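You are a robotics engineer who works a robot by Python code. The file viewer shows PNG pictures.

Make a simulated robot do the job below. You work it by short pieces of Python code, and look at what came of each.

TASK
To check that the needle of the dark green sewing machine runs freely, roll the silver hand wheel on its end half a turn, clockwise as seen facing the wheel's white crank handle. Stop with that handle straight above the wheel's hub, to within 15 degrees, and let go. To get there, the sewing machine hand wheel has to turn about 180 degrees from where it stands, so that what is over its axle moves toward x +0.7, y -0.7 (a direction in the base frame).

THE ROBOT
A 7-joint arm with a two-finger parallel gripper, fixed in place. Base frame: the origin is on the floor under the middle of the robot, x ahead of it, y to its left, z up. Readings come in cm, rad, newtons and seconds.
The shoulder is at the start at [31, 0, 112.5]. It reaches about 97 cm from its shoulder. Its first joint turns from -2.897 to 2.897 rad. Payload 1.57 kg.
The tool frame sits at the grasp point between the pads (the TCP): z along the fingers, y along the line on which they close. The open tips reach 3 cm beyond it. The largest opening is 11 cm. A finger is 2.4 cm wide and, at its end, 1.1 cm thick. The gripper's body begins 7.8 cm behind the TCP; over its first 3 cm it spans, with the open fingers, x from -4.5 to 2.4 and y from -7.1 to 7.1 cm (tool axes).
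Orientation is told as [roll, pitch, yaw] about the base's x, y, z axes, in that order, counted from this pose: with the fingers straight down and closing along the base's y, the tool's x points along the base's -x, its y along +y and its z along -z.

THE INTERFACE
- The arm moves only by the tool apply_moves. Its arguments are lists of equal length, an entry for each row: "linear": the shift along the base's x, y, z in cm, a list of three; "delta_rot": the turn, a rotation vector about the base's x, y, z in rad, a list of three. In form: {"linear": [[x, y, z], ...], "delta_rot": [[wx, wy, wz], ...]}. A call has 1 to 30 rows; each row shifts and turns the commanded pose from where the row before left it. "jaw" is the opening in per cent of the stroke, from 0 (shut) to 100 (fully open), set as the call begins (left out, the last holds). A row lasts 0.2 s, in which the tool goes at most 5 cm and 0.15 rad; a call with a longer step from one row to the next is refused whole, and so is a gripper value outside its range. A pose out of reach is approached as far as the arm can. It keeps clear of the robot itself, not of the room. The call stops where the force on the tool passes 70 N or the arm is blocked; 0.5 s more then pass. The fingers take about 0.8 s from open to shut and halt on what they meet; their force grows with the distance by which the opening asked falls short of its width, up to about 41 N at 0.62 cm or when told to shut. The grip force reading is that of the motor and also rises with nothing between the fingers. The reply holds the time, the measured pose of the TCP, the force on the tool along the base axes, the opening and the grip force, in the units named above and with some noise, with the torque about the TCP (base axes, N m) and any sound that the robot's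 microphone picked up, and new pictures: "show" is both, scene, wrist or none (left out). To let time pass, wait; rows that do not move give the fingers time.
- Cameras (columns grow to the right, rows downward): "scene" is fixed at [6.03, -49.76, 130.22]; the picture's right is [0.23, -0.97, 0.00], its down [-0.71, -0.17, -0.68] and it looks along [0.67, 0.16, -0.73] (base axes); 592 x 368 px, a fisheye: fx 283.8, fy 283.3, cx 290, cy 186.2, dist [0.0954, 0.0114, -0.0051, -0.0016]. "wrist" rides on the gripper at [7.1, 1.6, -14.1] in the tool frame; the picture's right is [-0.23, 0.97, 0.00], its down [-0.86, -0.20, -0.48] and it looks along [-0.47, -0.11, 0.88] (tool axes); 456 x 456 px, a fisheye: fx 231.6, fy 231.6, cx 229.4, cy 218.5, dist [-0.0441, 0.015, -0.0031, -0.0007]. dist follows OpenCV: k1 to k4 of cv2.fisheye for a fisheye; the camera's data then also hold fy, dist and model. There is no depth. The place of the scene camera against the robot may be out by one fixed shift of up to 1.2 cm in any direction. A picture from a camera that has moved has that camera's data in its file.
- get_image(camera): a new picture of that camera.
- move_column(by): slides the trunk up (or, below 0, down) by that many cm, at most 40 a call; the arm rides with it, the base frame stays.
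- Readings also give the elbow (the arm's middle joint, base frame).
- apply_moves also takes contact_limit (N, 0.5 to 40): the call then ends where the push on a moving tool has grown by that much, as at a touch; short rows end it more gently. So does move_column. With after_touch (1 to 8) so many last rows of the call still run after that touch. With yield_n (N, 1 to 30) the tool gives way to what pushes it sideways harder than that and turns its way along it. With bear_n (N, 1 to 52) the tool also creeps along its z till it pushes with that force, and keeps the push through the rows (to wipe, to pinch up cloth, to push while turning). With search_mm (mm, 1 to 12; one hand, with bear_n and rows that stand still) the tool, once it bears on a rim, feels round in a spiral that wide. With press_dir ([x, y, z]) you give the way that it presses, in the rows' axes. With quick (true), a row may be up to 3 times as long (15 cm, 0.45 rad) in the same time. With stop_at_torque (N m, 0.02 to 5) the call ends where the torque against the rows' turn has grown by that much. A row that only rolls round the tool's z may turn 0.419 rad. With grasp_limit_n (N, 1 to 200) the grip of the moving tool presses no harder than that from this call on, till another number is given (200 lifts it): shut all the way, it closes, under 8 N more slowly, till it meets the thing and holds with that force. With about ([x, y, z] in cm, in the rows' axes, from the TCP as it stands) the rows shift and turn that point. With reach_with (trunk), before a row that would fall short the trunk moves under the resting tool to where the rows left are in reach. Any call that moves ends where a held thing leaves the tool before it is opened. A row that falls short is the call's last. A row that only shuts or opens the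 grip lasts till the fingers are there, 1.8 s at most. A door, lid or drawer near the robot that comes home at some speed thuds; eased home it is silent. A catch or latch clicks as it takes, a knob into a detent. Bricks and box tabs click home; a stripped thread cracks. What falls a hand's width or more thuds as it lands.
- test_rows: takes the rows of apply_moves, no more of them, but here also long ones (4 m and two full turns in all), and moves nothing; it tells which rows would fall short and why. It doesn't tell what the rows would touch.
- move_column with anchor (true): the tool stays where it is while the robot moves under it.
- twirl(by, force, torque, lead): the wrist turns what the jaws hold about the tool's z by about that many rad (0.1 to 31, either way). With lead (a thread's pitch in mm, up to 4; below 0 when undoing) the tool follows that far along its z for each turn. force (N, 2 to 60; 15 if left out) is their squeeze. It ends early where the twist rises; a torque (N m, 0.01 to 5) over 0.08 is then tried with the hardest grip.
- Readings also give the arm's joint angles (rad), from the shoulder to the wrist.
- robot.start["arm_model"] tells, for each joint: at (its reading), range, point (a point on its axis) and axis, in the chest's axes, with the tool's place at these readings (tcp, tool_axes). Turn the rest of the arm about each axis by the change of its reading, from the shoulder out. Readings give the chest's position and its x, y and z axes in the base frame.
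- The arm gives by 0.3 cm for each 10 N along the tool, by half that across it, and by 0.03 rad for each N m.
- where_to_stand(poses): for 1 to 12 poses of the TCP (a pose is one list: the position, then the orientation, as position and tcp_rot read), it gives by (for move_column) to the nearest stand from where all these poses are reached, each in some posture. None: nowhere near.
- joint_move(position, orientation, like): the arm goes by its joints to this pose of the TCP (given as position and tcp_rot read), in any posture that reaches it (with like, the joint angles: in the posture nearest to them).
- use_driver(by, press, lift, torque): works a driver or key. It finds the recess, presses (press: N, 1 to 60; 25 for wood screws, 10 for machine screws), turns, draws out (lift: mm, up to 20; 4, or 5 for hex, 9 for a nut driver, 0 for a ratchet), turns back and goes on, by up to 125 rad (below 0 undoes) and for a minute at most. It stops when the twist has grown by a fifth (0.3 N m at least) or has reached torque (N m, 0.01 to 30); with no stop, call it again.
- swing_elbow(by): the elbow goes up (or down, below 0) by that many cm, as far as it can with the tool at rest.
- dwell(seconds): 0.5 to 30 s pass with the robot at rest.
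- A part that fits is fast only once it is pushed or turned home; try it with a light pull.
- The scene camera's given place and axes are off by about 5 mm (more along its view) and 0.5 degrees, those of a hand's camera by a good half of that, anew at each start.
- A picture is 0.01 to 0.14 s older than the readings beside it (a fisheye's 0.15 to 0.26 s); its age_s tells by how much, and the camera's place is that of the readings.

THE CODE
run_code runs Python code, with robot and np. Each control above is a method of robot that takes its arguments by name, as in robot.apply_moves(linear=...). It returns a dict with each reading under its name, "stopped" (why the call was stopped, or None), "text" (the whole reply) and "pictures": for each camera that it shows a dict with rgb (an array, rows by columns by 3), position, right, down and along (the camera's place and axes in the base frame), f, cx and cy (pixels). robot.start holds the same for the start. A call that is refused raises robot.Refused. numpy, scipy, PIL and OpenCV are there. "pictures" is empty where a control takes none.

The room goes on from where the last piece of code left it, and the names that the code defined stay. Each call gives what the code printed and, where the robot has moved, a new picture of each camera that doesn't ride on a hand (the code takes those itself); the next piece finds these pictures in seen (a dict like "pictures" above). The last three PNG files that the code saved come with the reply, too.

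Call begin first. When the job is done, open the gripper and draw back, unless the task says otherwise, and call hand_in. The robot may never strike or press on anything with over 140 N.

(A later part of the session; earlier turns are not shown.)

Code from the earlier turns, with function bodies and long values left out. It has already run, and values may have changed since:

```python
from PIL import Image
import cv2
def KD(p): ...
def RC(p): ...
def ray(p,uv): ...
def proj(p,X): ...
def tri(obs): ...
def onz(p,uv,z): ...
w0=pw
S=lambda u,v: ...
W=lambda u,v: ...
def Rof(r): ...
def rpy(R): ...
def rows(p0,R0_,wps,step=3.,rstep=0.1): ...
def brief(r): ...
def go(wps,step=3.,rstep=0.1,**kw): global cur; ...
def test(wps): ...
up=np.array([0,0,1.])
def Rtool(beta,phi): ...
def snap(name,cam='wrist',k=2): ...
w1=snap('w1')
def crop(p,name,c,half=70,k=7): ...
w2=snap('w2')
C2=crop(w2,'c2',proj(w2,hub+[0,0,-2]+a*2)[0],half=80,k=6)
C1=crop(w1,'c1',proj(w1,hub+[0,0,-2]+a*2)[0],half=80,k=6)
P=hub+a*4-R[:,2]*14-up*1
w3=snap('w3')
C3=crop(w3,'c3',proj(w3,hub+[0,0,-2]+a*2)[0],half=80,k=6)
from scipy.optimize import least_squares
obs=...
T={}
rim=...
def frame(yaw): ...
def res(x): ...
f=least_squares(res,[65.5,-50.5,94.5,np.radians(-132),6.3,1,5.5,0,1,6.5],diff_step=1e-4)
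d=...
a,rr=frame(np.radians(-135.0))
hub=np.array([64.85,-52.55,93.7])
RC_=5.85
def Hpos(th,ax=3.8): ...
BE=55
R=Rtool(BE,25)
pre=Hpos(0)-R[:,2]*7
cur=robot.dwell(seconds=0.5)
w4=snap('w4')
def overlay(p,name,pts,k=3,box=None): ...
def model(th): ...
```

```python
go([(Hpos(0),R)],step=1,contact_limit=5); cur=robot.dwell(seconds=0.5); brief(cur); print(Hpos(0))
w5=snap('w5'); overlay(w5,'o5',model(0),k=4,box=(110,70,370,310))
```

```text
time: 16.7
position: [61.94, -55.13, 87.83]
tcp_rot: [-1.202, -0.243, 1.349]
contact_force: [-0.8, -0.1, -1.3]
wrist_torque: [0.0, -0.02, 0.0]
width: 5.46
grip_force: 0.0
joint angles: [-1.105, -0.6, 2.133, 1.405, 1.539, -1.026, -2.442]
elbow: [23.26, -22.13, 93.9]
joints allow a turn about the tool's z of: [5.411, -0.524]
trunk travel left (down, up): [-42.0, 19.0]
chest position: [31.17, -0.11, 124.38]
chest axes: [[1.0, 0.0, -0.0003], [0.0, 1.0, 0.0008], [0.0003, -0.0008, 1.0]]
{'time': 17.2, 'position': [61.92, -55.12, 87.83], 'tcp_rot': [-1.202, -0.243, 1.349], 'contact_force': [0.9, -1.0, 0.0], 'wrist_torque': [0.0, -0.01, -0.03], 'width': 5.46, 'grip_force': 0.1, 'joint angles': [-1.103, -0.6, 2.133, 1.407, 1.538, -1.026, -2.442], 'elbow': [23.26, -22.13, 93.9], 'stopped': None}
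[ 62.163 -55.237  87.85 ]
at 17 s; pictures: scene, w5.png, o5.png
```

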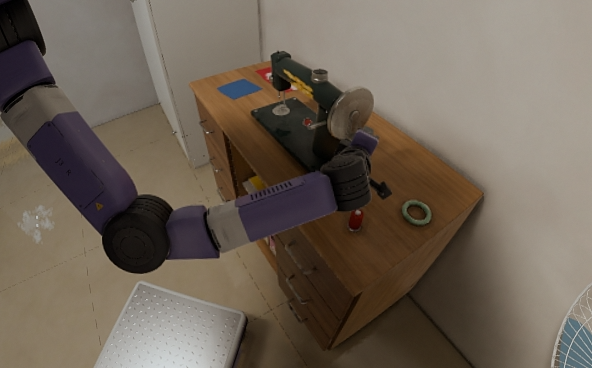

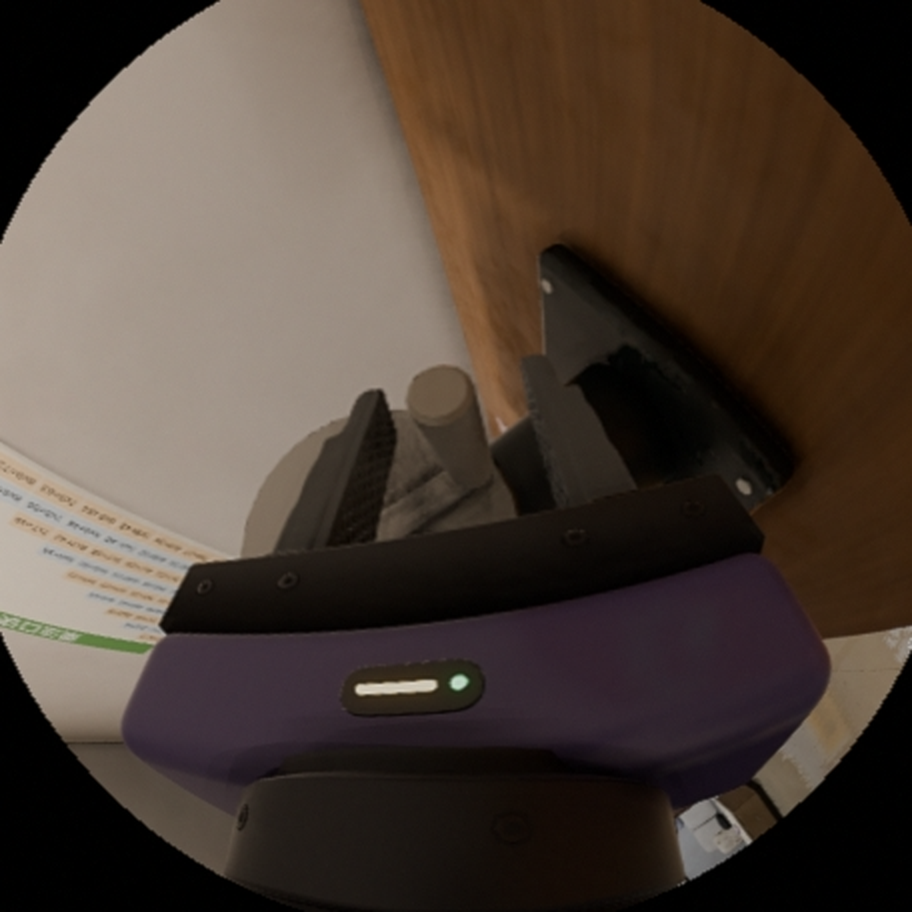

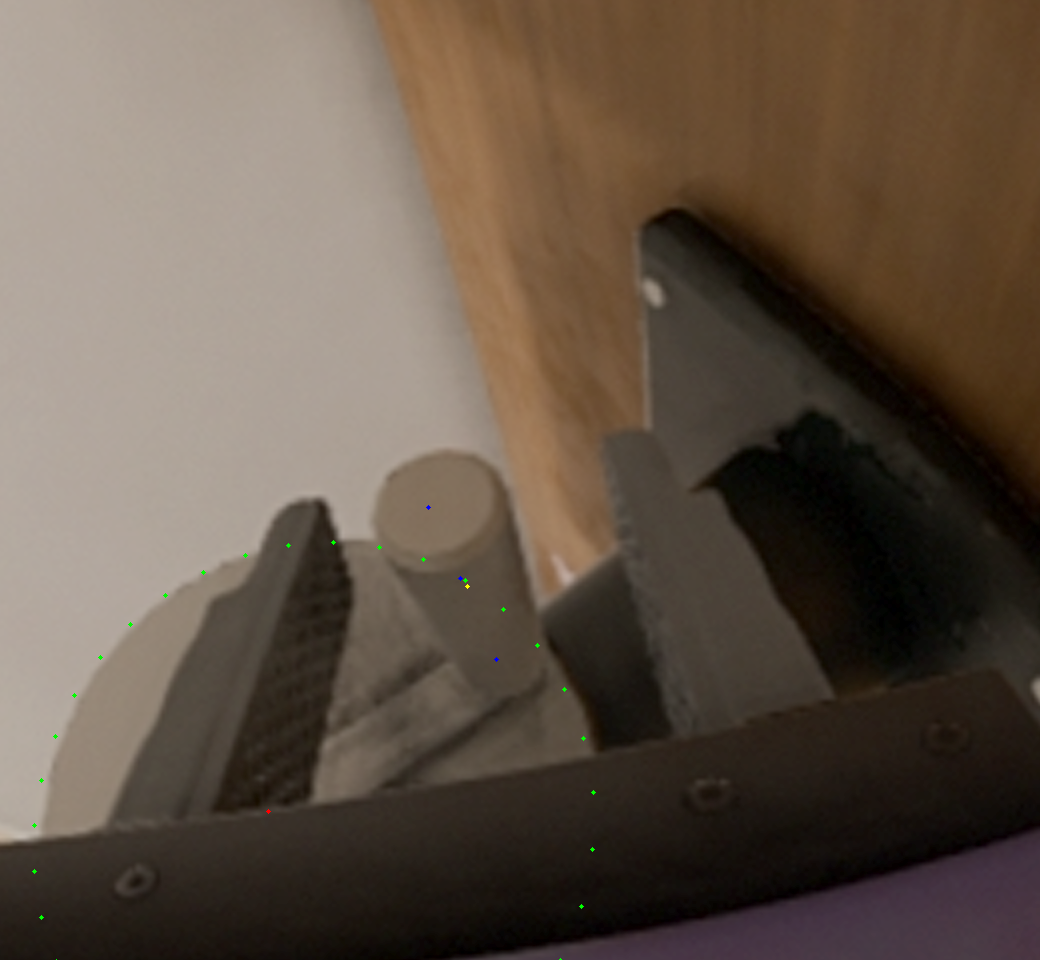

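```python
go([(Hpos(0),R)],step=1)
Z=[[0,0,0]]
cur=robot.apply_moves(linear=Z*8,delta_rot=Z*8,jaw=0,grasp_limit_n=10); print(cur['text'])
cur=robot.dwell(seconds=1); brief(cur)
w6=snap('w6'); overlay(w6,'o6',model(0),k=4,box=(110,70,370,310))
```

```text
time: 17.8
position: [62.13, -55.27, 87.86]
tcp_rot: [-1.202, -0.243, 1.349]
contact_force: [0.1, -0.7, -0.2]
wrist_torque: [0.01, 0.01, 0.04]
width: 5.46
grip_force: 0.1
joint angles: [-1.112, -0.607, 2.135, 1.4, 1.541, -1.023, -2.44]
elbow: [23.4, -22.36, 94.15]
joints allow a turn about the tool's z of: [5.411, -0.524]
trunk travel left (down, up): [-42.0, 19.0]
chest position: [31.17, -0.11, 124.38]
chest axes: [[1.0, 0.0, -0.0003], [0.0, 1.0, 0.0008], [0.0003, -0.0008, 1.0]]
time: 22.0
position: [62.18, -55.38, 87.78]
tcp_rot: [-1.207, -0.249, 1.352]
contact_force: [-2.8, -1.0, -4.8]
mean force: [-0.65, -0.37, -1.46]
wrist_torque: [0.03, -0.13, 0.04]
width: 2.08
grip_force: 7.1
joint angles: [-1.112, -0.606, 2.135, 1.395, 1.55, -1.021, -2.445]
elbow: [23.4, -22.36, 94.15]
joints allow a turn about the tool's z of: [5.411, -0.524]
trunk travel left (down, up): [-42.0, 19.0]
chest position: [31.19, -0.15, 124.37]
chest axes: [[1.0, 0.0, -0.0004], [0.0, 1.0, 0.0011], [0.0004, -0.0011, 1.0]]
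{'time': 23.0, 'position': [62.18, -55.39, 87.78], 'tcp_rot': [-1.207, -0.249, 1.352], 'contact_force': [-2.7, -1.0, -5.1], 'wrist_torque': [0.06, -0.07, 0.03], 'width': 2.08, 'grip_force': 8.1, 'joint angles': [-1.112, -0.606, 2.135, 1.395, 1.55, -1.021, -2.445], 'elbow': [23.4, -22.36, 94.15], 'stopped': None}
at 23 s; pictures: scene, w6.png, o6.png
```

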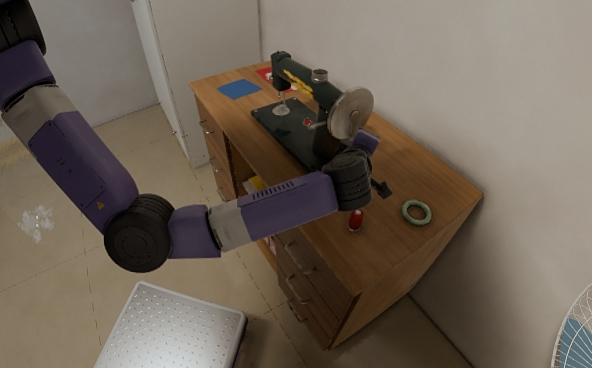

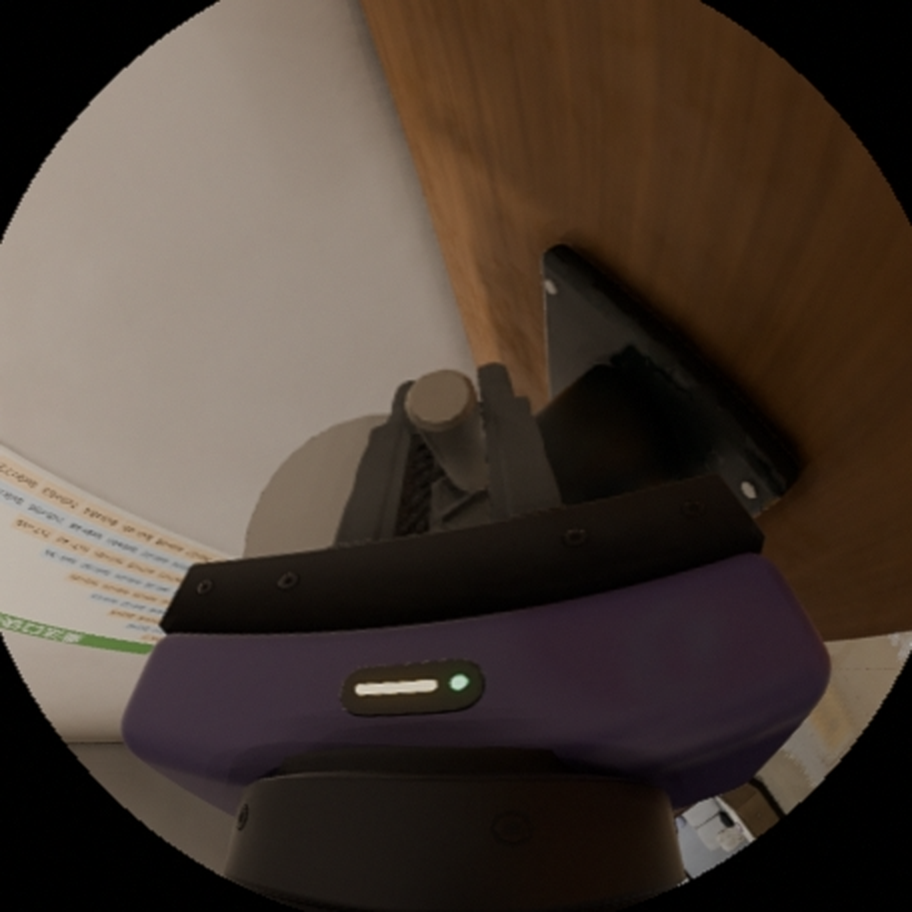

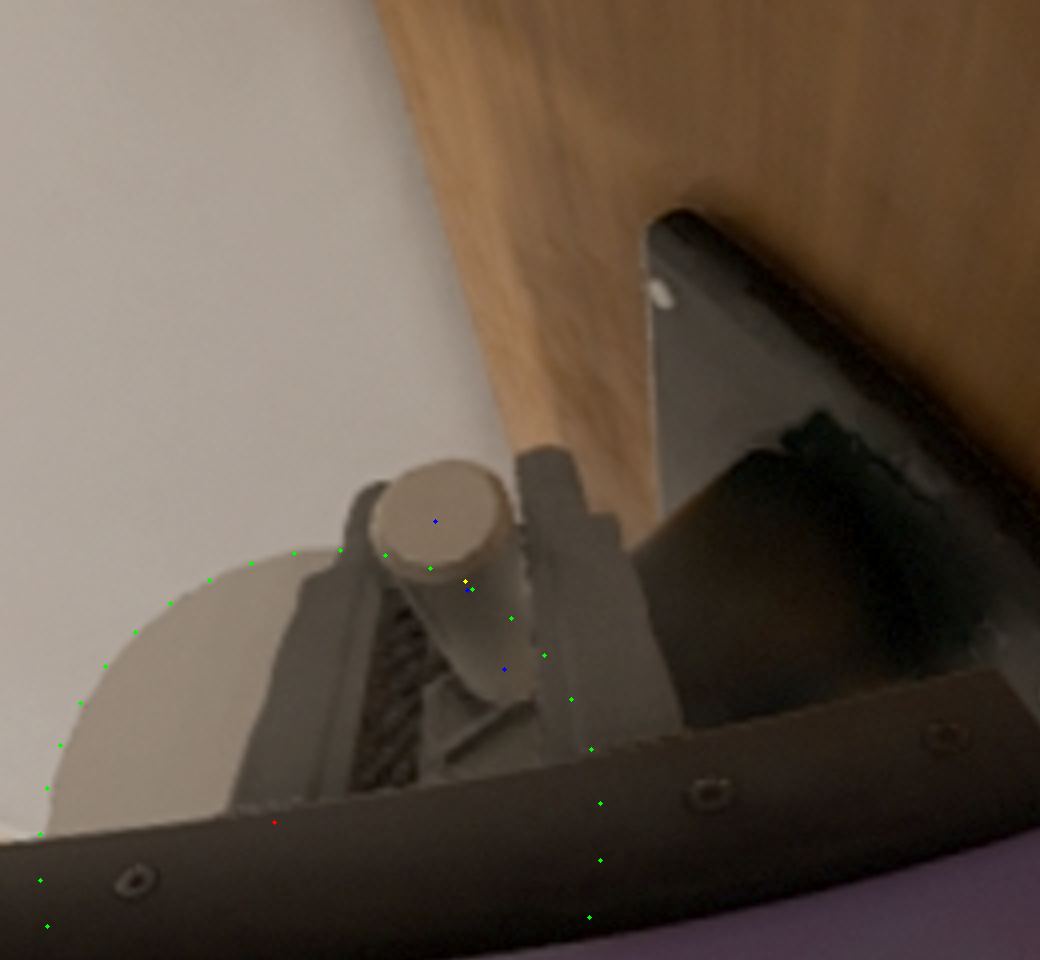

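```python
hub=hub+[0,0,-0.15]
TH=0.; PH=25.
def state(r):
    p=np.array(r['position'])-hub
    th=np.degrees(np.arctan2(p@rr,-p[2]))%360; t=np.radians(th)
    er=np.sin(t)*rr-np.cos(t)*up; et=np.cos(t)*rr+np.sin(t)*up
    F=np.array(r.get('mean force',r['contact_force']));M=np.array(r['wrist_torque'])
    print(f"th {th:6.1f} rad {p@er:.2f} ax {p@a:.2f} | Frad {F@er:5.1f} Ftan {F@et:5.1f} Fax {F@a:5.1f} | Max {M@a:5.2f} |M| {np.linalg.norm(M):.2f} w {r['width']} g {r['grip_force']} stop {r['stopped']}", [l for l in r['text'].split('\n') if 'sound' in l or 'hear' in l])
    return F
def crank(th1,ph1,n=4,extra=np.zeros(3)):
    global cur,TH,PH
    wps=[(Hpos(TH+(th1-TH)*i/n)+extra*i/n,Rtool(BE,PH+(ph1-PH)*i/n)) for i in range(1,n+1)]
    L,D=rows(Hpos(TH),Rtool(BE,PH),wps)
    cur=robot.apply_moves(linear=L+Z*3,delta_rot=D+Z*3)
    TH,PH=th1,ph1
    return state(cur)
for t,ex in [(10,np.array([0,0,-0.15])),(20,np.zeros(3)),(30,np.zeros(3))]:
    F=crank(t,25+t/3,extra=ex)
    if np.linalg.norm(F)>15 or cur['stopped']: break
print(cur['text'])
w7=snap('w7'); overlay(w7,'o7',model(TH),k=4,box=(110,70,370,310))
```

```text
th    6.8 rad 5.76 ax 3.87 | Frad  -0.4 Ftan  -2.5 Fax   0.6 | Max -0.08 |M| 0.11 w 2.12 g 7.8 stop None []
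th   17.8 rad 5.86 ax 3.95 | Frad  -2.5 Ftan  -2.4 Fax   0.4 | Max -0.04 |M| 0.04 w 2.13 g 9.1 stop None []
th   28.5 rad 5.87 ax 3.83 | Frad  -5.1 Ftan  -1.8 Fax  -1.0 | Max -0.04 |M| 0.06 w 2.12 g 9.2 stop None []
time: 27.5
position: [60.16, -53.28, 88.39]
tcp_rot: [-1.056, -0.33, 1.31]
contact_force: [2.9, -2.1, 3.4]
mean force: [3.48, -2.13, 3.61]
wrist_torque: [0.01, 0.05, 0.04]
width: 2.12
grip_force: 9.2
joint angles: [-1.033, -0.642, 2.058, 1.513, 1.443, -1.126, -2.189]
elbow: [21.44, -22.51, 94.92]
joints allow a turn about the tool's z of: [5.236, -0.698]
trunk travel left (down, up): [-42.0, 19.0]
chest position: [31.17, -0.1, 124.38]
chest axes: [[1.0, 0.0, -0.0003], [0.0, 1.0, 0.0007], [0.0003, -0.0007, 1.0]]
at 28 s; pictures: scene, w7.png, o7.png
```

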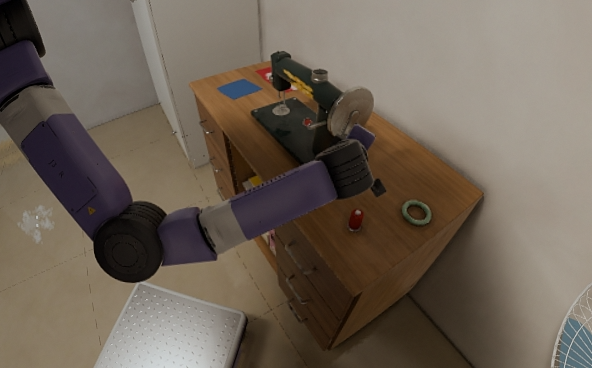

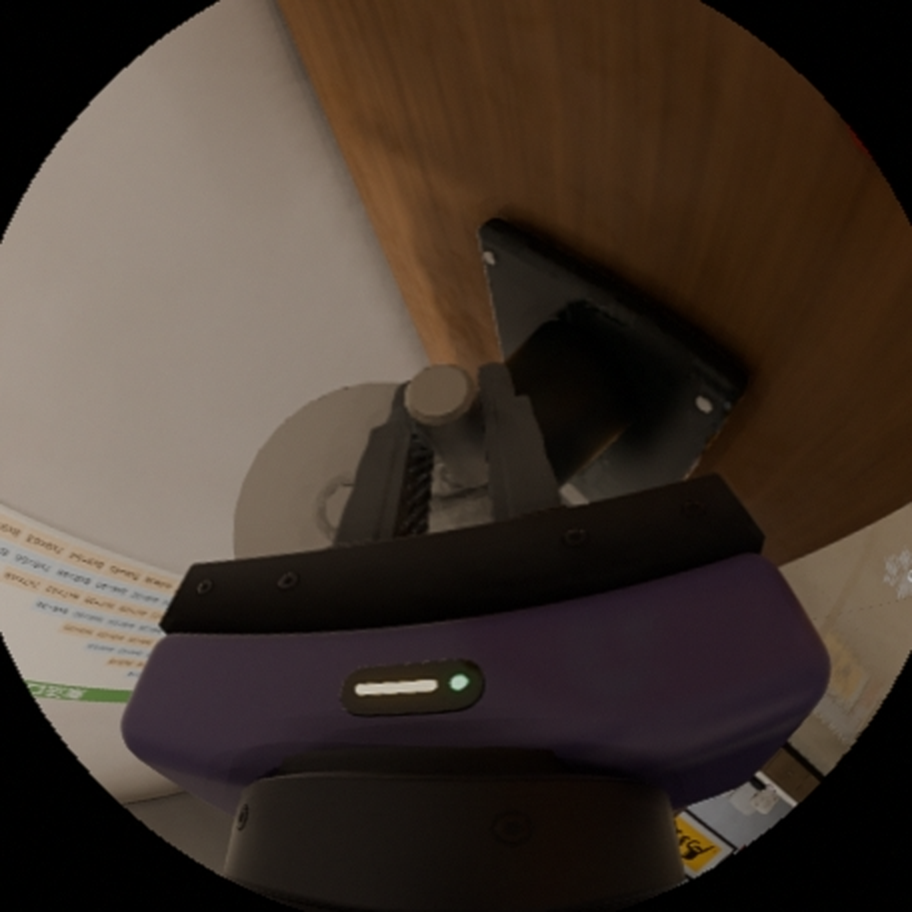

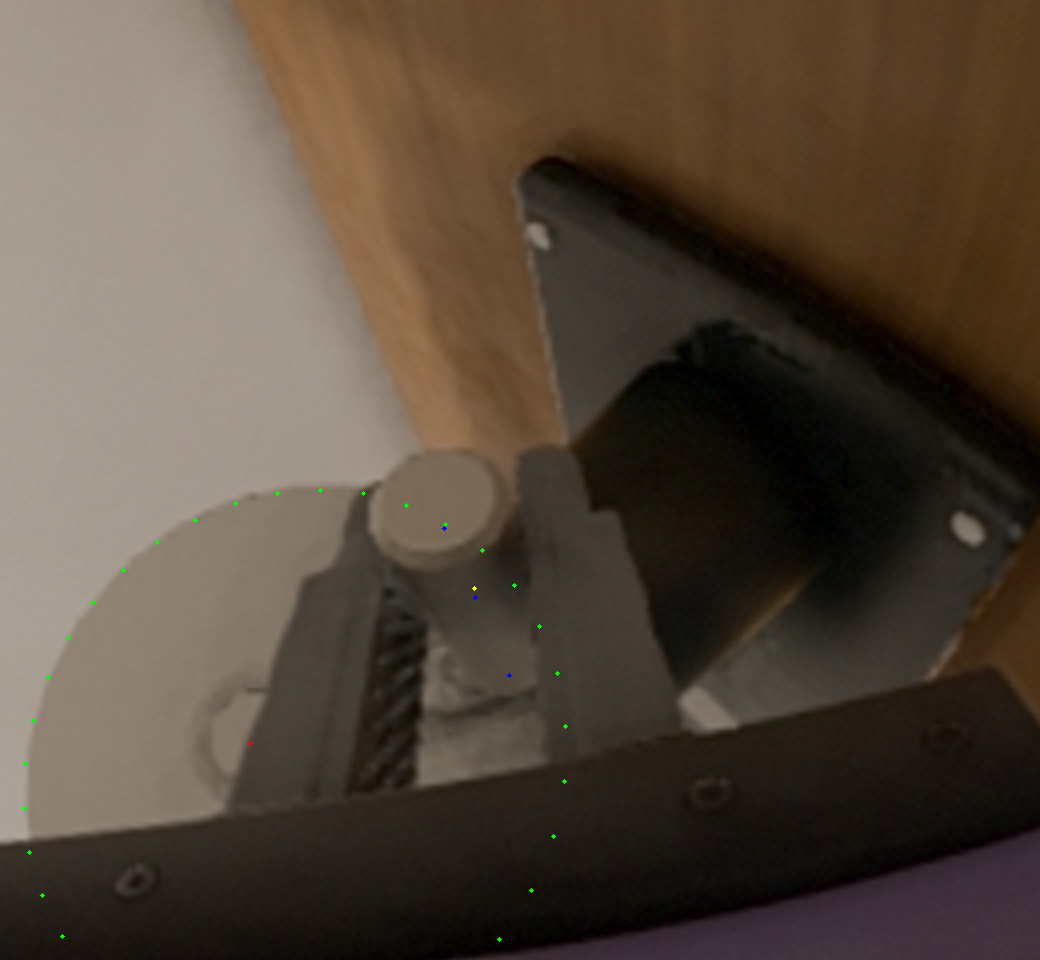

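```python
def relief(F,g=0.025):
    t=np.radians(TH); er=np.sin(t)*rr-np.cos(t)*up
    return np.clip(g*(F@er),-.2,.2)*er+np.clip(g*0.6*(F@a),-.1,.1)*a
for t in range(40,81,10):
    F=crank(t,25+t/3,extra=relief(F))
    if np.linalg.norm(F)>15 or cur['stopped']: break
print(cur['text'])
w8=snap('w8'); overlay(w8,'o8',model(TH),k=4,box=(110,70,370,310))
```

```text
th   38.4 rad 5.82 ax 3.78 | Frad   1.9 Ftan  -0.5 Fax  -0.4 | Max -0.00 |M| 0.02 w 2.08 g 7.7 stop None []
th   48.9 rad 5.89 ax 3.80 | Frad   6.6 Ftan  -2.1 Fax   2.0 | Max -0.06 |M| 0.07 w 2.08 g 7.5 stop None []
th   57.5 rad 5.93 ax 3.88 | Frad   3.0 Ftan  -2.1 Fax   1.7 | Max -0.08 |M| 0.09 w 2.11 g 8.5 stop None []
th   67.6 rad 5.95 ax 4.12 | Frad   1.4 Ftan  -1.8 Fax  -0.2 | Max -0.05 |M| 0.06 w 2.11 g 8.7 stop None []
th   78.1 rad 6.00 ax 3.82 | Frad   4.9 Ftan  -2.0 Fax   0.1 | Max -0.05 |M| 0.07 w 2.09 g 7.8 stop None []
time: 35.0
position: [58.0, -51.1, 92.31]
tcp_rot: [-0.764, -0.466, 1.193]
contact_force: [-2.2, 3.4, -3.3]
mean force: [-3.14, 3.03, -3.0]
wrist_torque: [0.03, 0.04, -0.05]
width: 2.09
grip_force: 7.8
joint angles: [-1.033, -0.791, 2.032, 1.621, 1.405, -1.347, -1.791]
elbow: [19.3, -26.1, 98.66]
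joints allow a turn about the tool's z of: [4.887, -1.222]
trunk travel left (down, up): [-42.0, 19.0]
chest position: [31.16, -0.1, 124.36]
chest axes: [[1.0, 0.0, -0.0002], [0.0, 1.0, 0.0007], [0.0002, -0.0007, 1.0]]
at 35 s; pictures: scene, w8.png, o8.png
```

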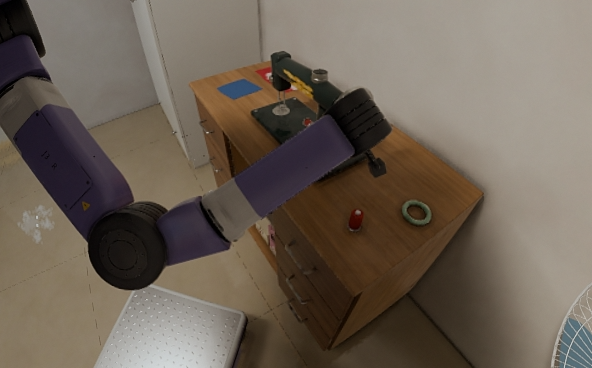

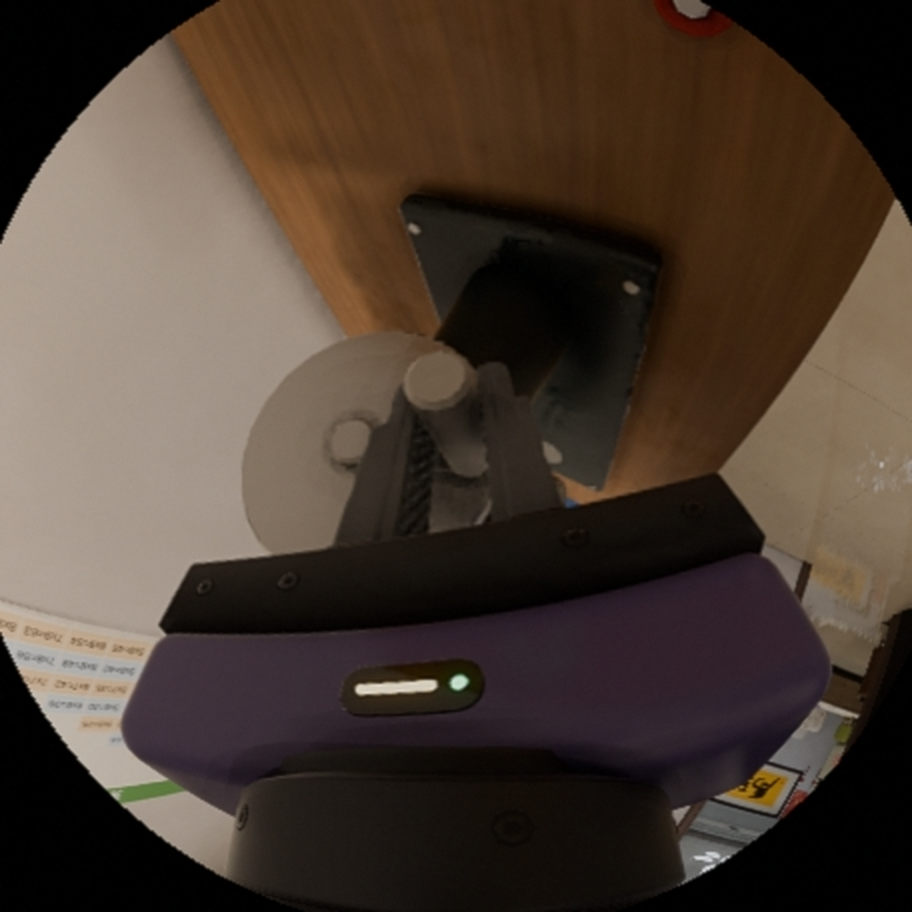

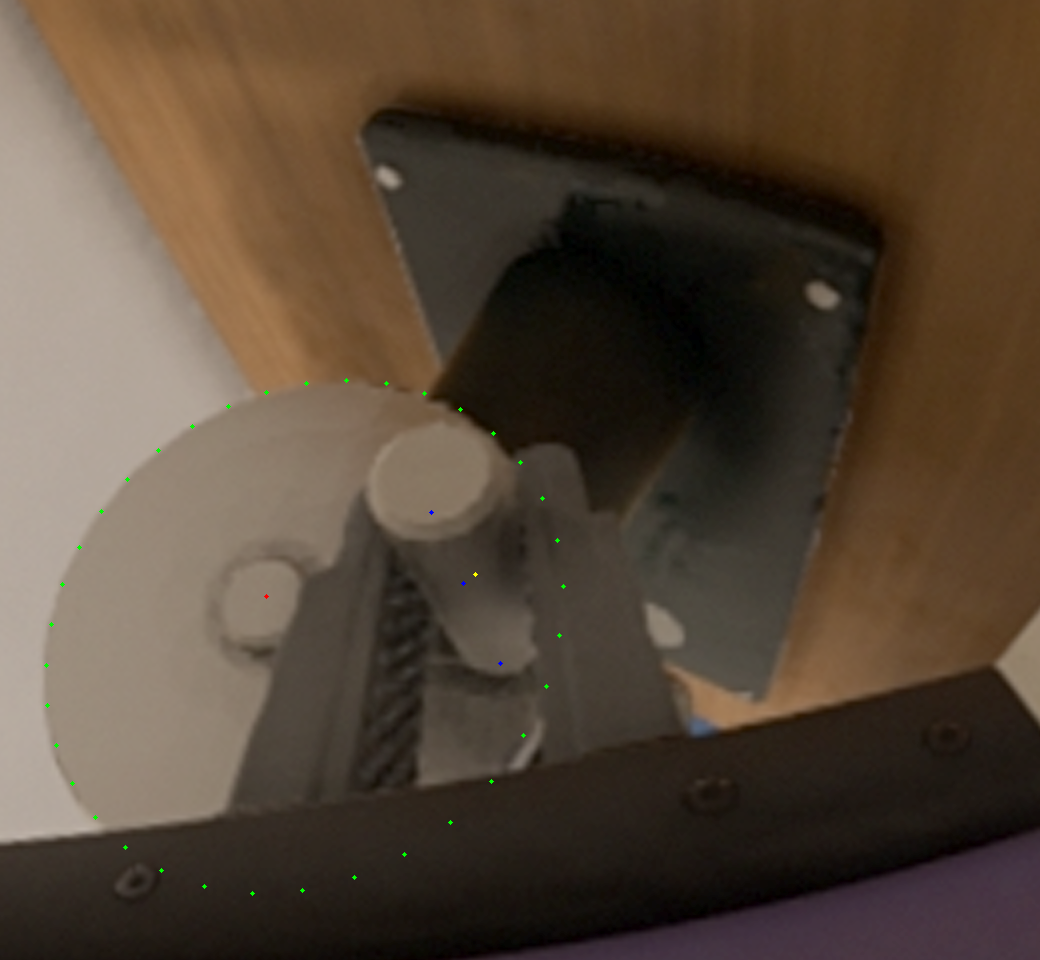

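```python
for t in range(90,131,10):
    F=crank(t,25+t/3,extra=relief(F,0.012))
    if np.linalg.norm(F)>15 or cur['stopped']: break
print(cur['text'])
w9=snap('w9'); overlay(w9,'o9',model(TH),k=4,box=(110,70,370,310))
```

```text
th   88.5 rad 6.11 ax 3.82 | Frad   7.0 Ftan  -3.1 Fax   0.8 | Max -0.09 |M| 0.12 w 2.06 g 6.5 stop None []
th   97.6 rad 6.26 ax 3.78 | Frad   9.1 Ftan  -3.8 Fax   1.6 | Max -0.12 |M| 0.14 w 2.08 g 7.3 stop None []
th  106.2 rad 6.44 ax 4.00 | Frad  11.5 Ftan  -3.7 Fax  -0.5 | Max -0.14 |M| 0.16 w 2.12 g 8.3 stop None []
th  117.5 rad 6.35 ax 3.80 | Frad   6.6 Ftan  -2.2 Fax  -1.1 | Max -0.08 |M| 0.10 w 2.09 g 6.7 stop None []
th  126.4 rad 6.42 ax 3.87 | Frad   4.4 Ftan  -2.2 Fax  -1.4 | Max -0.09 |M| 0.09 w 2.09 g 6.9 stop None []
time: 42.5
position: [58.46, -51.63, 97.36]
tcp_rot: [-0.446, -0.562, 1.036]
contact_force: [-1.3, 4.5, 0.3]
mean force: [-2.45, 4.43, 0.87]
wrist_torque: [0.06, 0.07, -0.02]
width: 2.09
grip_force: 6.9
joint angles: [-1.187, -1.016, 2.072, 1.485, 1.518, -1.543, -1.541]
elbow: [21.83, -32.21, 106.01]
joints allow a turn about the tool's z of: [4.538, -1.396]
trunk travel left (down, up): [-42.0, 19.0]
chest position: [31.0, -0.07, 124.44]
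chest axes: [[1.0, 0.0, -0.0002], [0.0, 1.0, 0.0007], [0.0002, -0.0007, 1.0]]
at 43 s; pictures: scene, w9.png, o9.png
```

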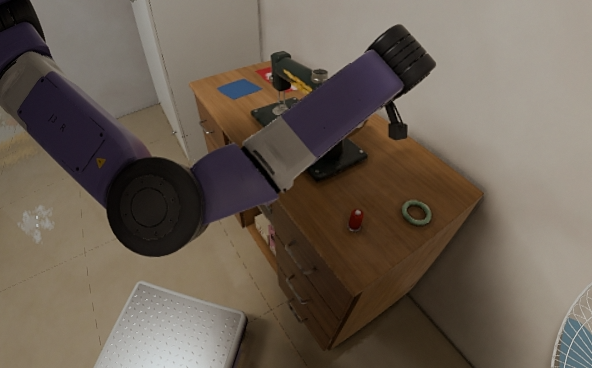

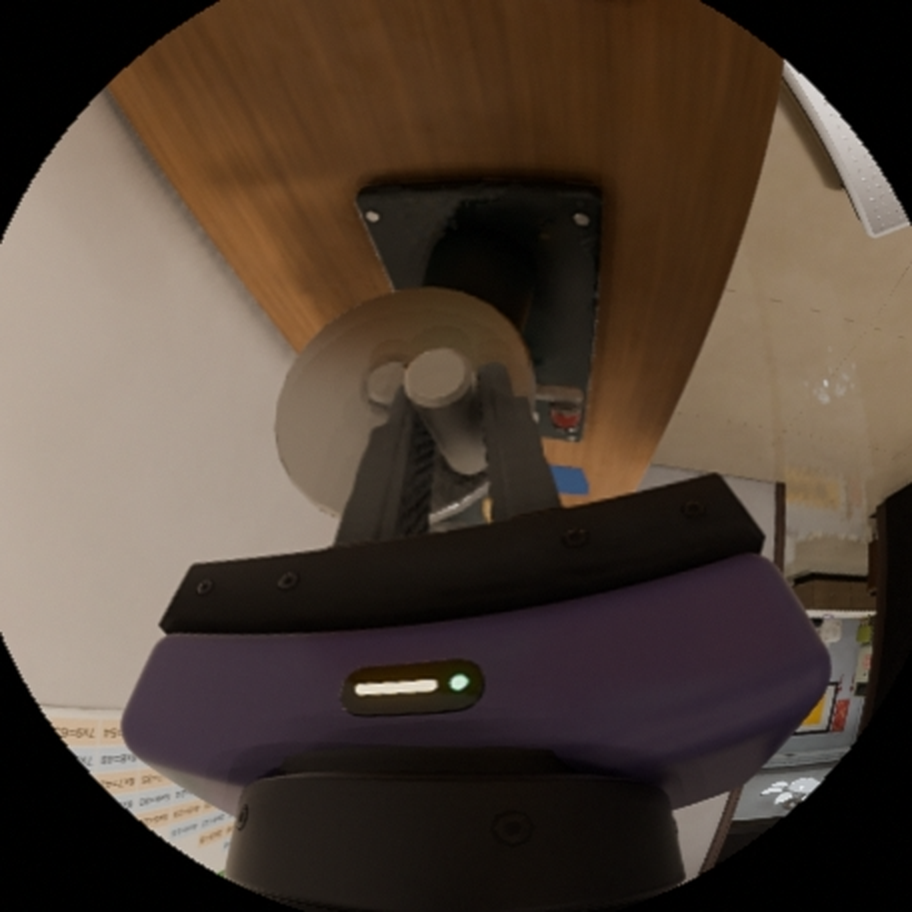

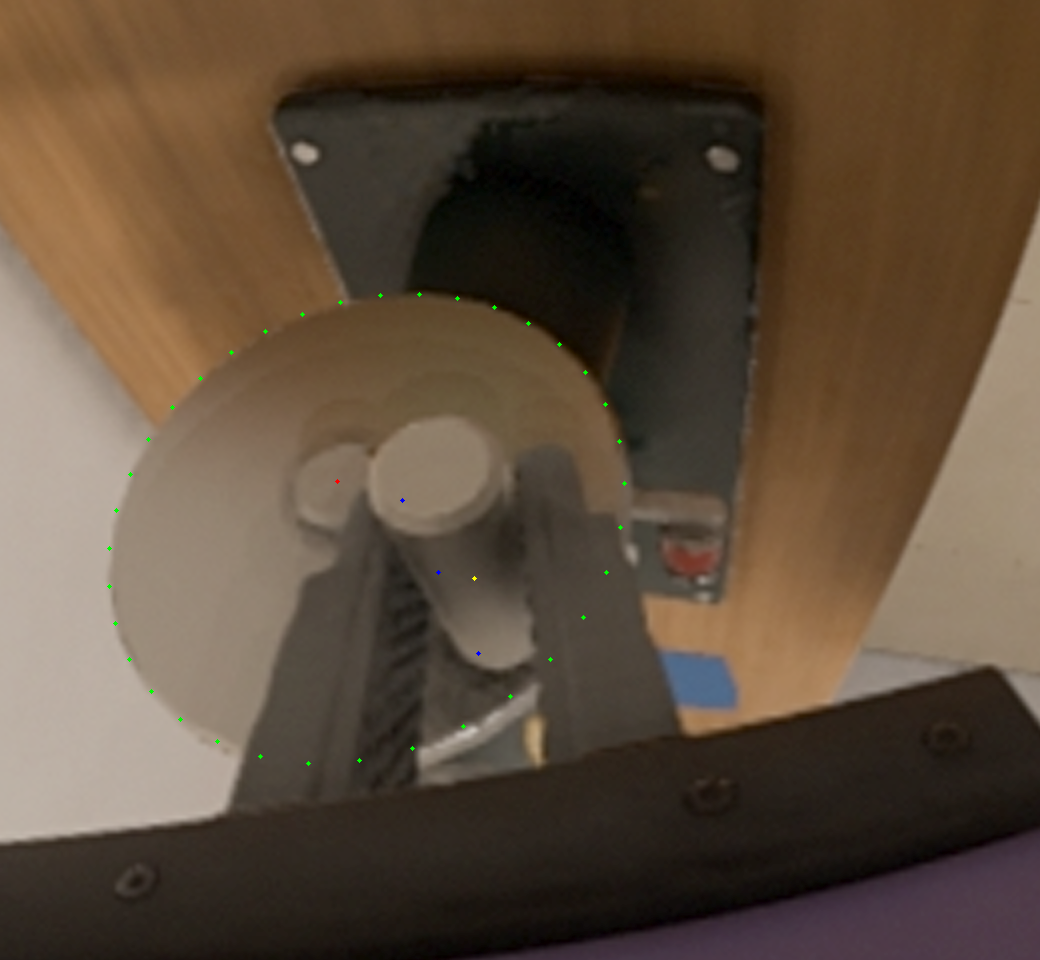

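```python
for t in range(140,181,10):
    F=crank(t,25+t/3,extra=relief(F,0.02))
    if np.linalg.norm(F)>15 or cur['stopped']: break
print(cur['text'])
w10=snap('w10'); overlay(w10,'o10',model(TH),k=4,box=(110,70,370,310))
```

```text
th  135.9 rad 6.43 ax 3.87 | Frad   3.8 Ftan  -2.6 Fax   0.2 | Max -0.13 |M| 0.14 w 2.08 g 8.4 stop None []
th  144.3 rad 6.37 ax 3.83 | Frad   4.1 Ftan  -2.2 Fax  -0.6 | Max -0.06 |M| 0.07 w 2.08 g 8.6 stop None []
th  154.9 rad 6.38 ax 3.85 | Frad   3.1 Ftan  -1.7 Fax  -0.2 | Max  0.02 |M| 0.06 w 2.07 g 7.1 stop None []
th  164.2 rad 6.18 ax 3.92 | Frad   2.3 Ftan  -1.8 Fax   0.9 | Max -0.08 |M| 0.10 w 2.09 g 7.9 stop None []
th  175.0 rad 6.27 ax 3.85 | Frad   3.4 Ftan  -2.3 Fax  -0.6 | Max -0.06 |M| 0.09 w 2.12 g 8.8 stop None []
time: 50.0
position: [61.74, -54.89, 99.8]
tcp_rot: [-0.103, -0.609, 0.841]
contact_force: [-1.1, 2.7, 3.0]
mean force: [-1.39, 2.21, 3.15]
wrist_torque: [0.0, 0.09, 0.0]
width: 2.12
grip_force: 8.8
joint angles: [-1.452, -1.243, 2.077, 1.028, 1.634, -1.7, -1.508]
elbow: [30.07, -36.79, 113.98]
joints allow a turn about the tool's z of: [4.538, -1.396]
trunk travel left (down, up): [-42.0, 19.0]
chest position: [31.01, -0.1, 124.44]
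chest axes: [[1.0, 0.0, -0.0003], [0.0, 1.0, 0.0009], [0.0003, -0.0009, 1.0]]
at 50 s; pictures: scene, w10.png, o10.png
```

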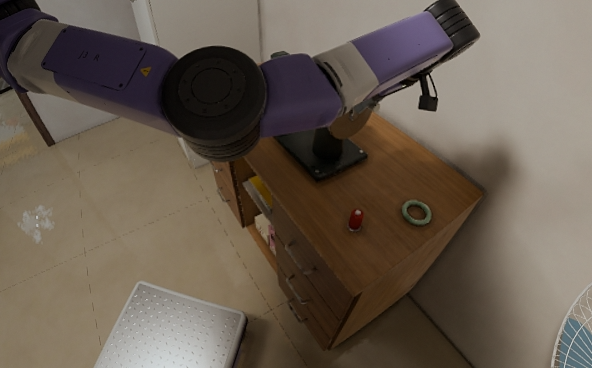

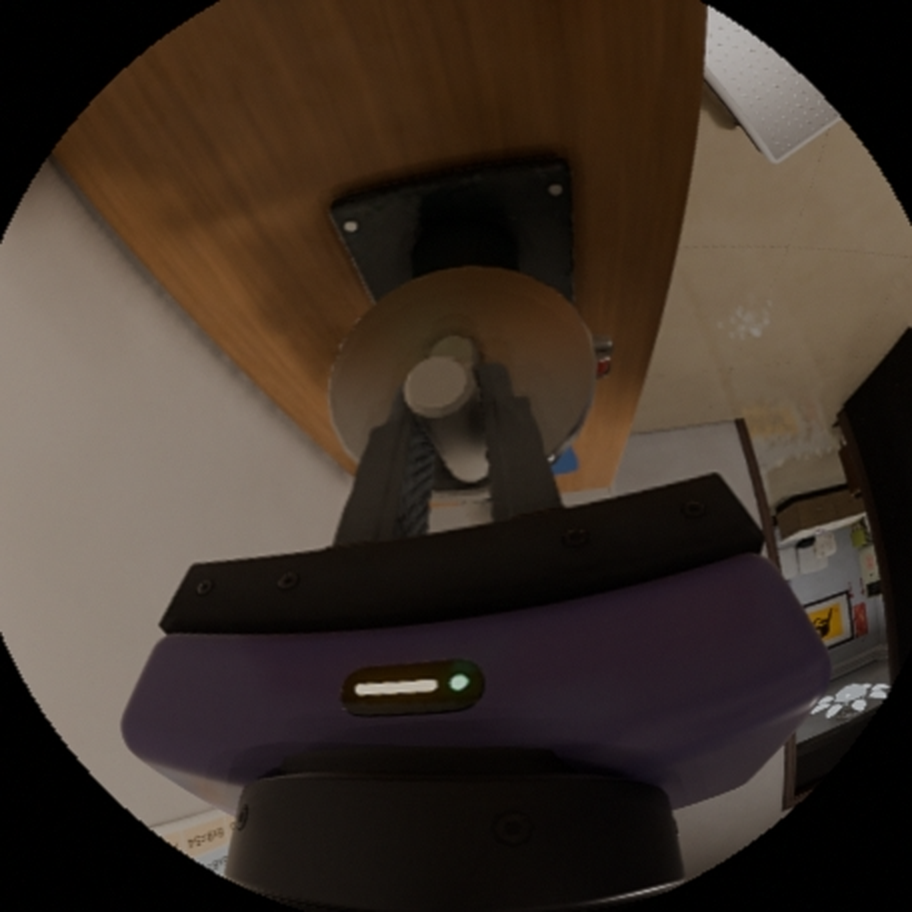

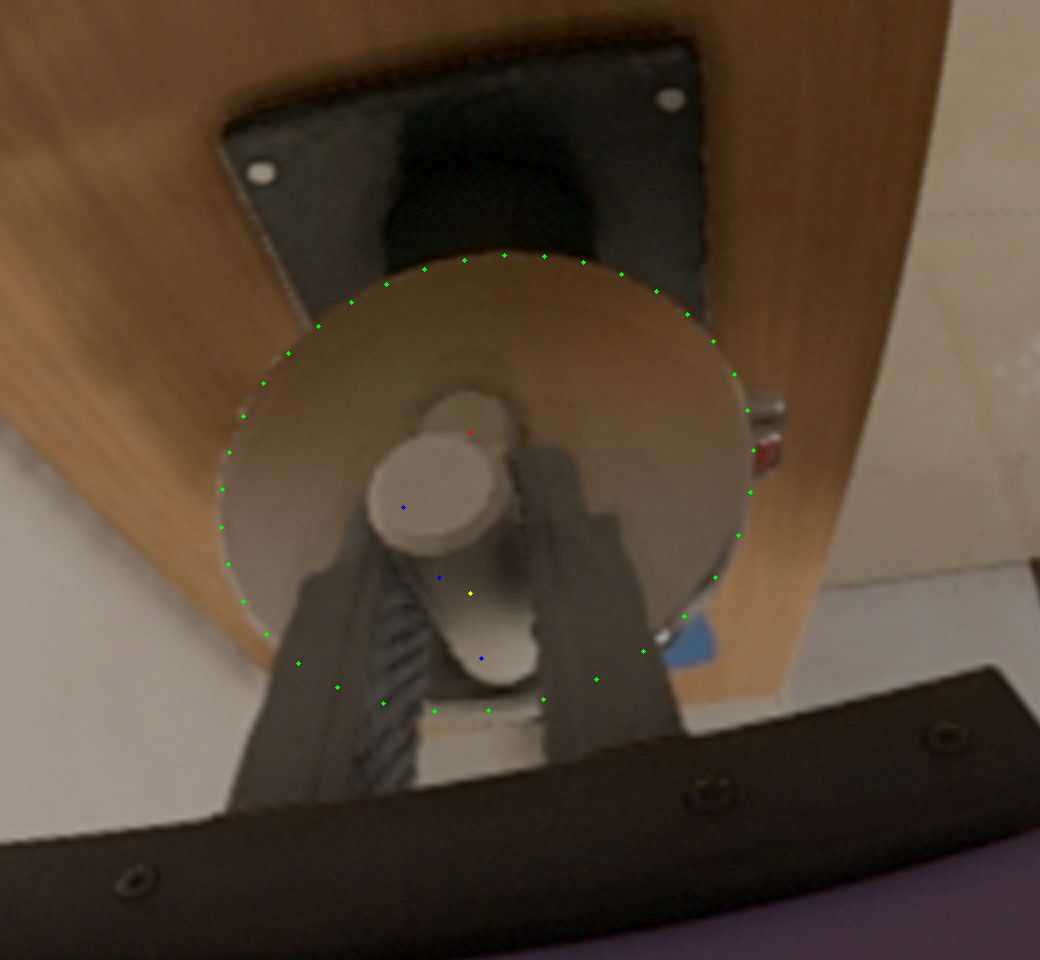

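```python
F=crank(184,85,n=2,extra=relief(F,0.02))
cur=robot.apply_moves(linear=Z*5,delta_rot=Z*5,jaw=50); state(cur)
cur=robot.dwell(seconds=1); brief(cur)
w11=snap('w11'); overlay(w11,'o11',model(180),k=4,box=(110,70,370,310))
```

```text
th  177.2 rad 6.16 ax 3.77 | Frad   1.3 Ftan  -2.1 Fax  -1.2 | Max -0.06 |M| 0.06 w 2.12 g 8.5 stop None []
th  178.8 rad 6.11 ax 3.93 | Frad   0.2 Ftan  -0.3 Fax   0.0 | Max  0.01 |M| 0.02 w 5.55 g 0.0 stop None []
{'time': 53.7, 'position': [61.98, -55.24, 99.66], 'tcp_rot': [-0.101, -0.608, 0.849], 'contact_force': [-0.3, 1.0, 0.8], 'wrist_torque': [0.01, -0.01, -0.01], 'width': 5.55, 'grip_force': 0.1, 'joint angles': [-1.471, -1.253, 2.077, 0.988, 1.637, -1.703, -1.532], 'elbow': [30.59, -37.02, 114.36], 'stopped': None}
at 54 s; pictures: scene, w11.png, o11.png
```

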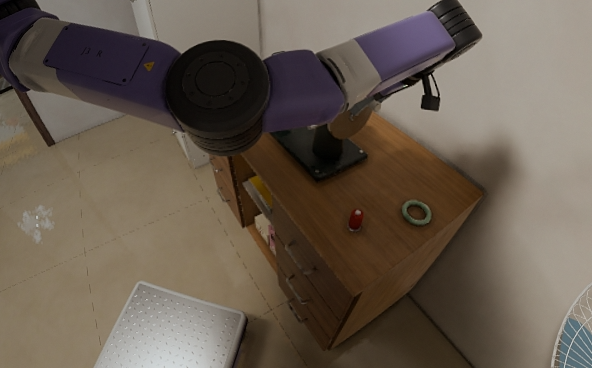

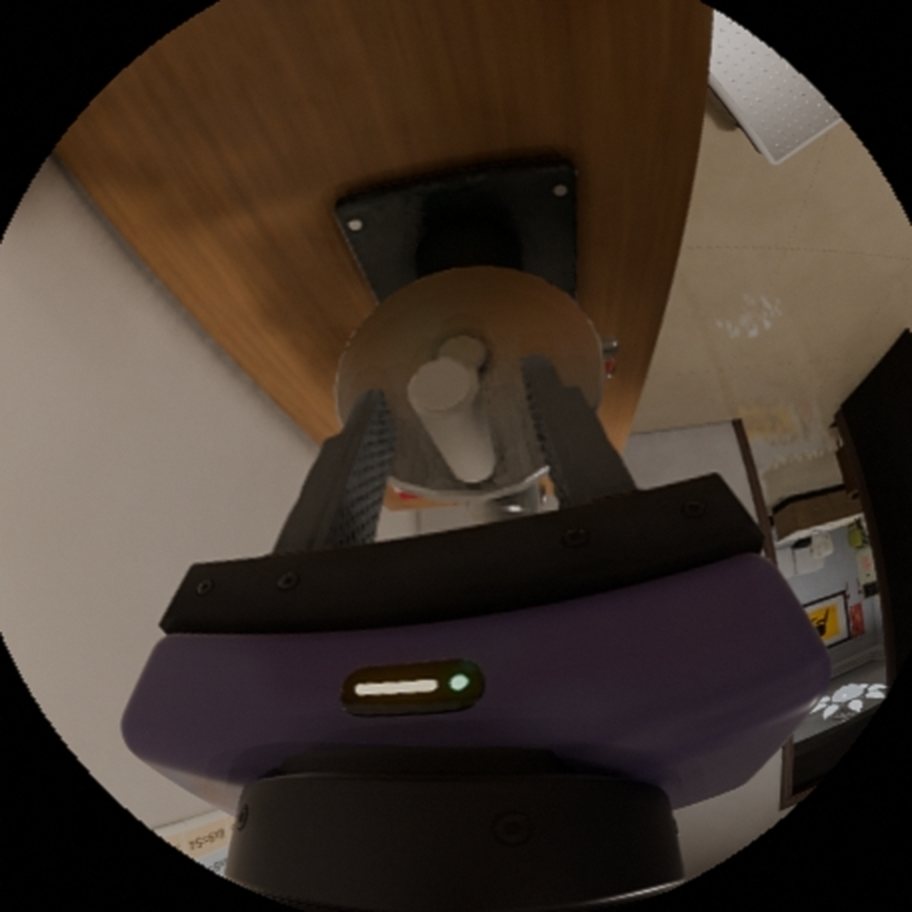

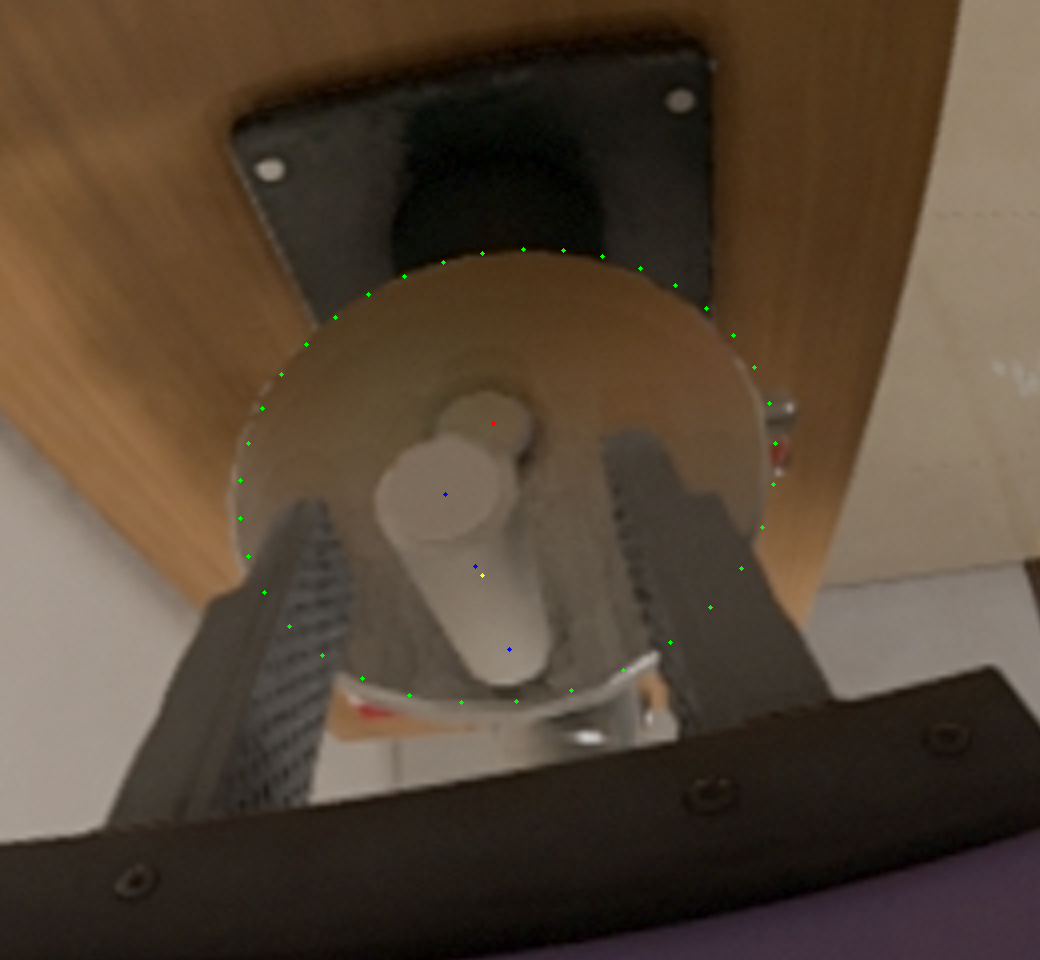

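```python
P0=np.array(cur['position']);Rn=Rof(cur)
w_=[(P0+up*7.5+a*1.0,Rn)]
Rv=Rtool(50,40)
w2_=[([52,-53,107],Rtool(55,55)),(hub+a*4-Rv[:,2]*15+up*1,Rv)]
print(w2_[1][0])
t=test(w_+w2_)
if 'every row' in t['text']:
    go(w_,step=1.5,contact_limit=6)
    if not cur['stopped']:
        go(w2_,step=2,rstep=0.07,jaw=100); cur=robot.dwell(seconds=2)
        w12=snap('w12'); overlay(w12,'o12',model(180),k=5,box=(140,90,340,290))
```

```text
[ 48.98  -55.972 101.936]
6 every row is in reach
time: 57.3
position: [61.24, -55.9, 107.19]
tcp_rot: [-0.101, -0.608, 0.849]
contact_force: [0.3, 0.1, -0.7]
wrist_torque: [0.02, -0.02, 0.01]
width: 5.55
grip_force: 0.1
joint angles: [-1.477, -1.365, 2.115, 0.967, 1.703, -1.782, -1.484]
elbow: [30.56, -37.87, 118.4]
joints allow a turn about the tool's z of: [4.363, -1.396]
trunk travel left (down, up): [-42.0, 19.0]
chest position: [31.02, -0.16, 124.49]
chest axes: [[1.0, 0.0, -0.0003], [0.0, 1.0, 0.0011], [0.0003, -0.0011, 1.0]]
time: 60.1
position: [48.89, -55.93, 101.99]
tcp_rot: [-1.007, -0.427, 1.354]
contact_force: [-0.2, -0.6, 0.1]
wrist_torque: [0.01, -0.03, 0.0]
width: 11.01
grip_force: 0.2
joint angles: [-0.949, -0.89, 2.199, 1.51, 1.691, -1.44, -2.059]
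elbow: [15.96, -27.16, 102.38]
joints allow a turn about the tool's z of: [5.411, -0.873]
trunk travel left (down, up): [-42.0, 19.0]
chest position: [31.0, -0.13, 124.46]
chest axes: [[1.0, 0.0, -0.0001], [0.0, 1.0, 0.0009], [0.0001, -0.0009, 1.0]]
at 62 s; pictures: scene, w12.png, o12.png
```

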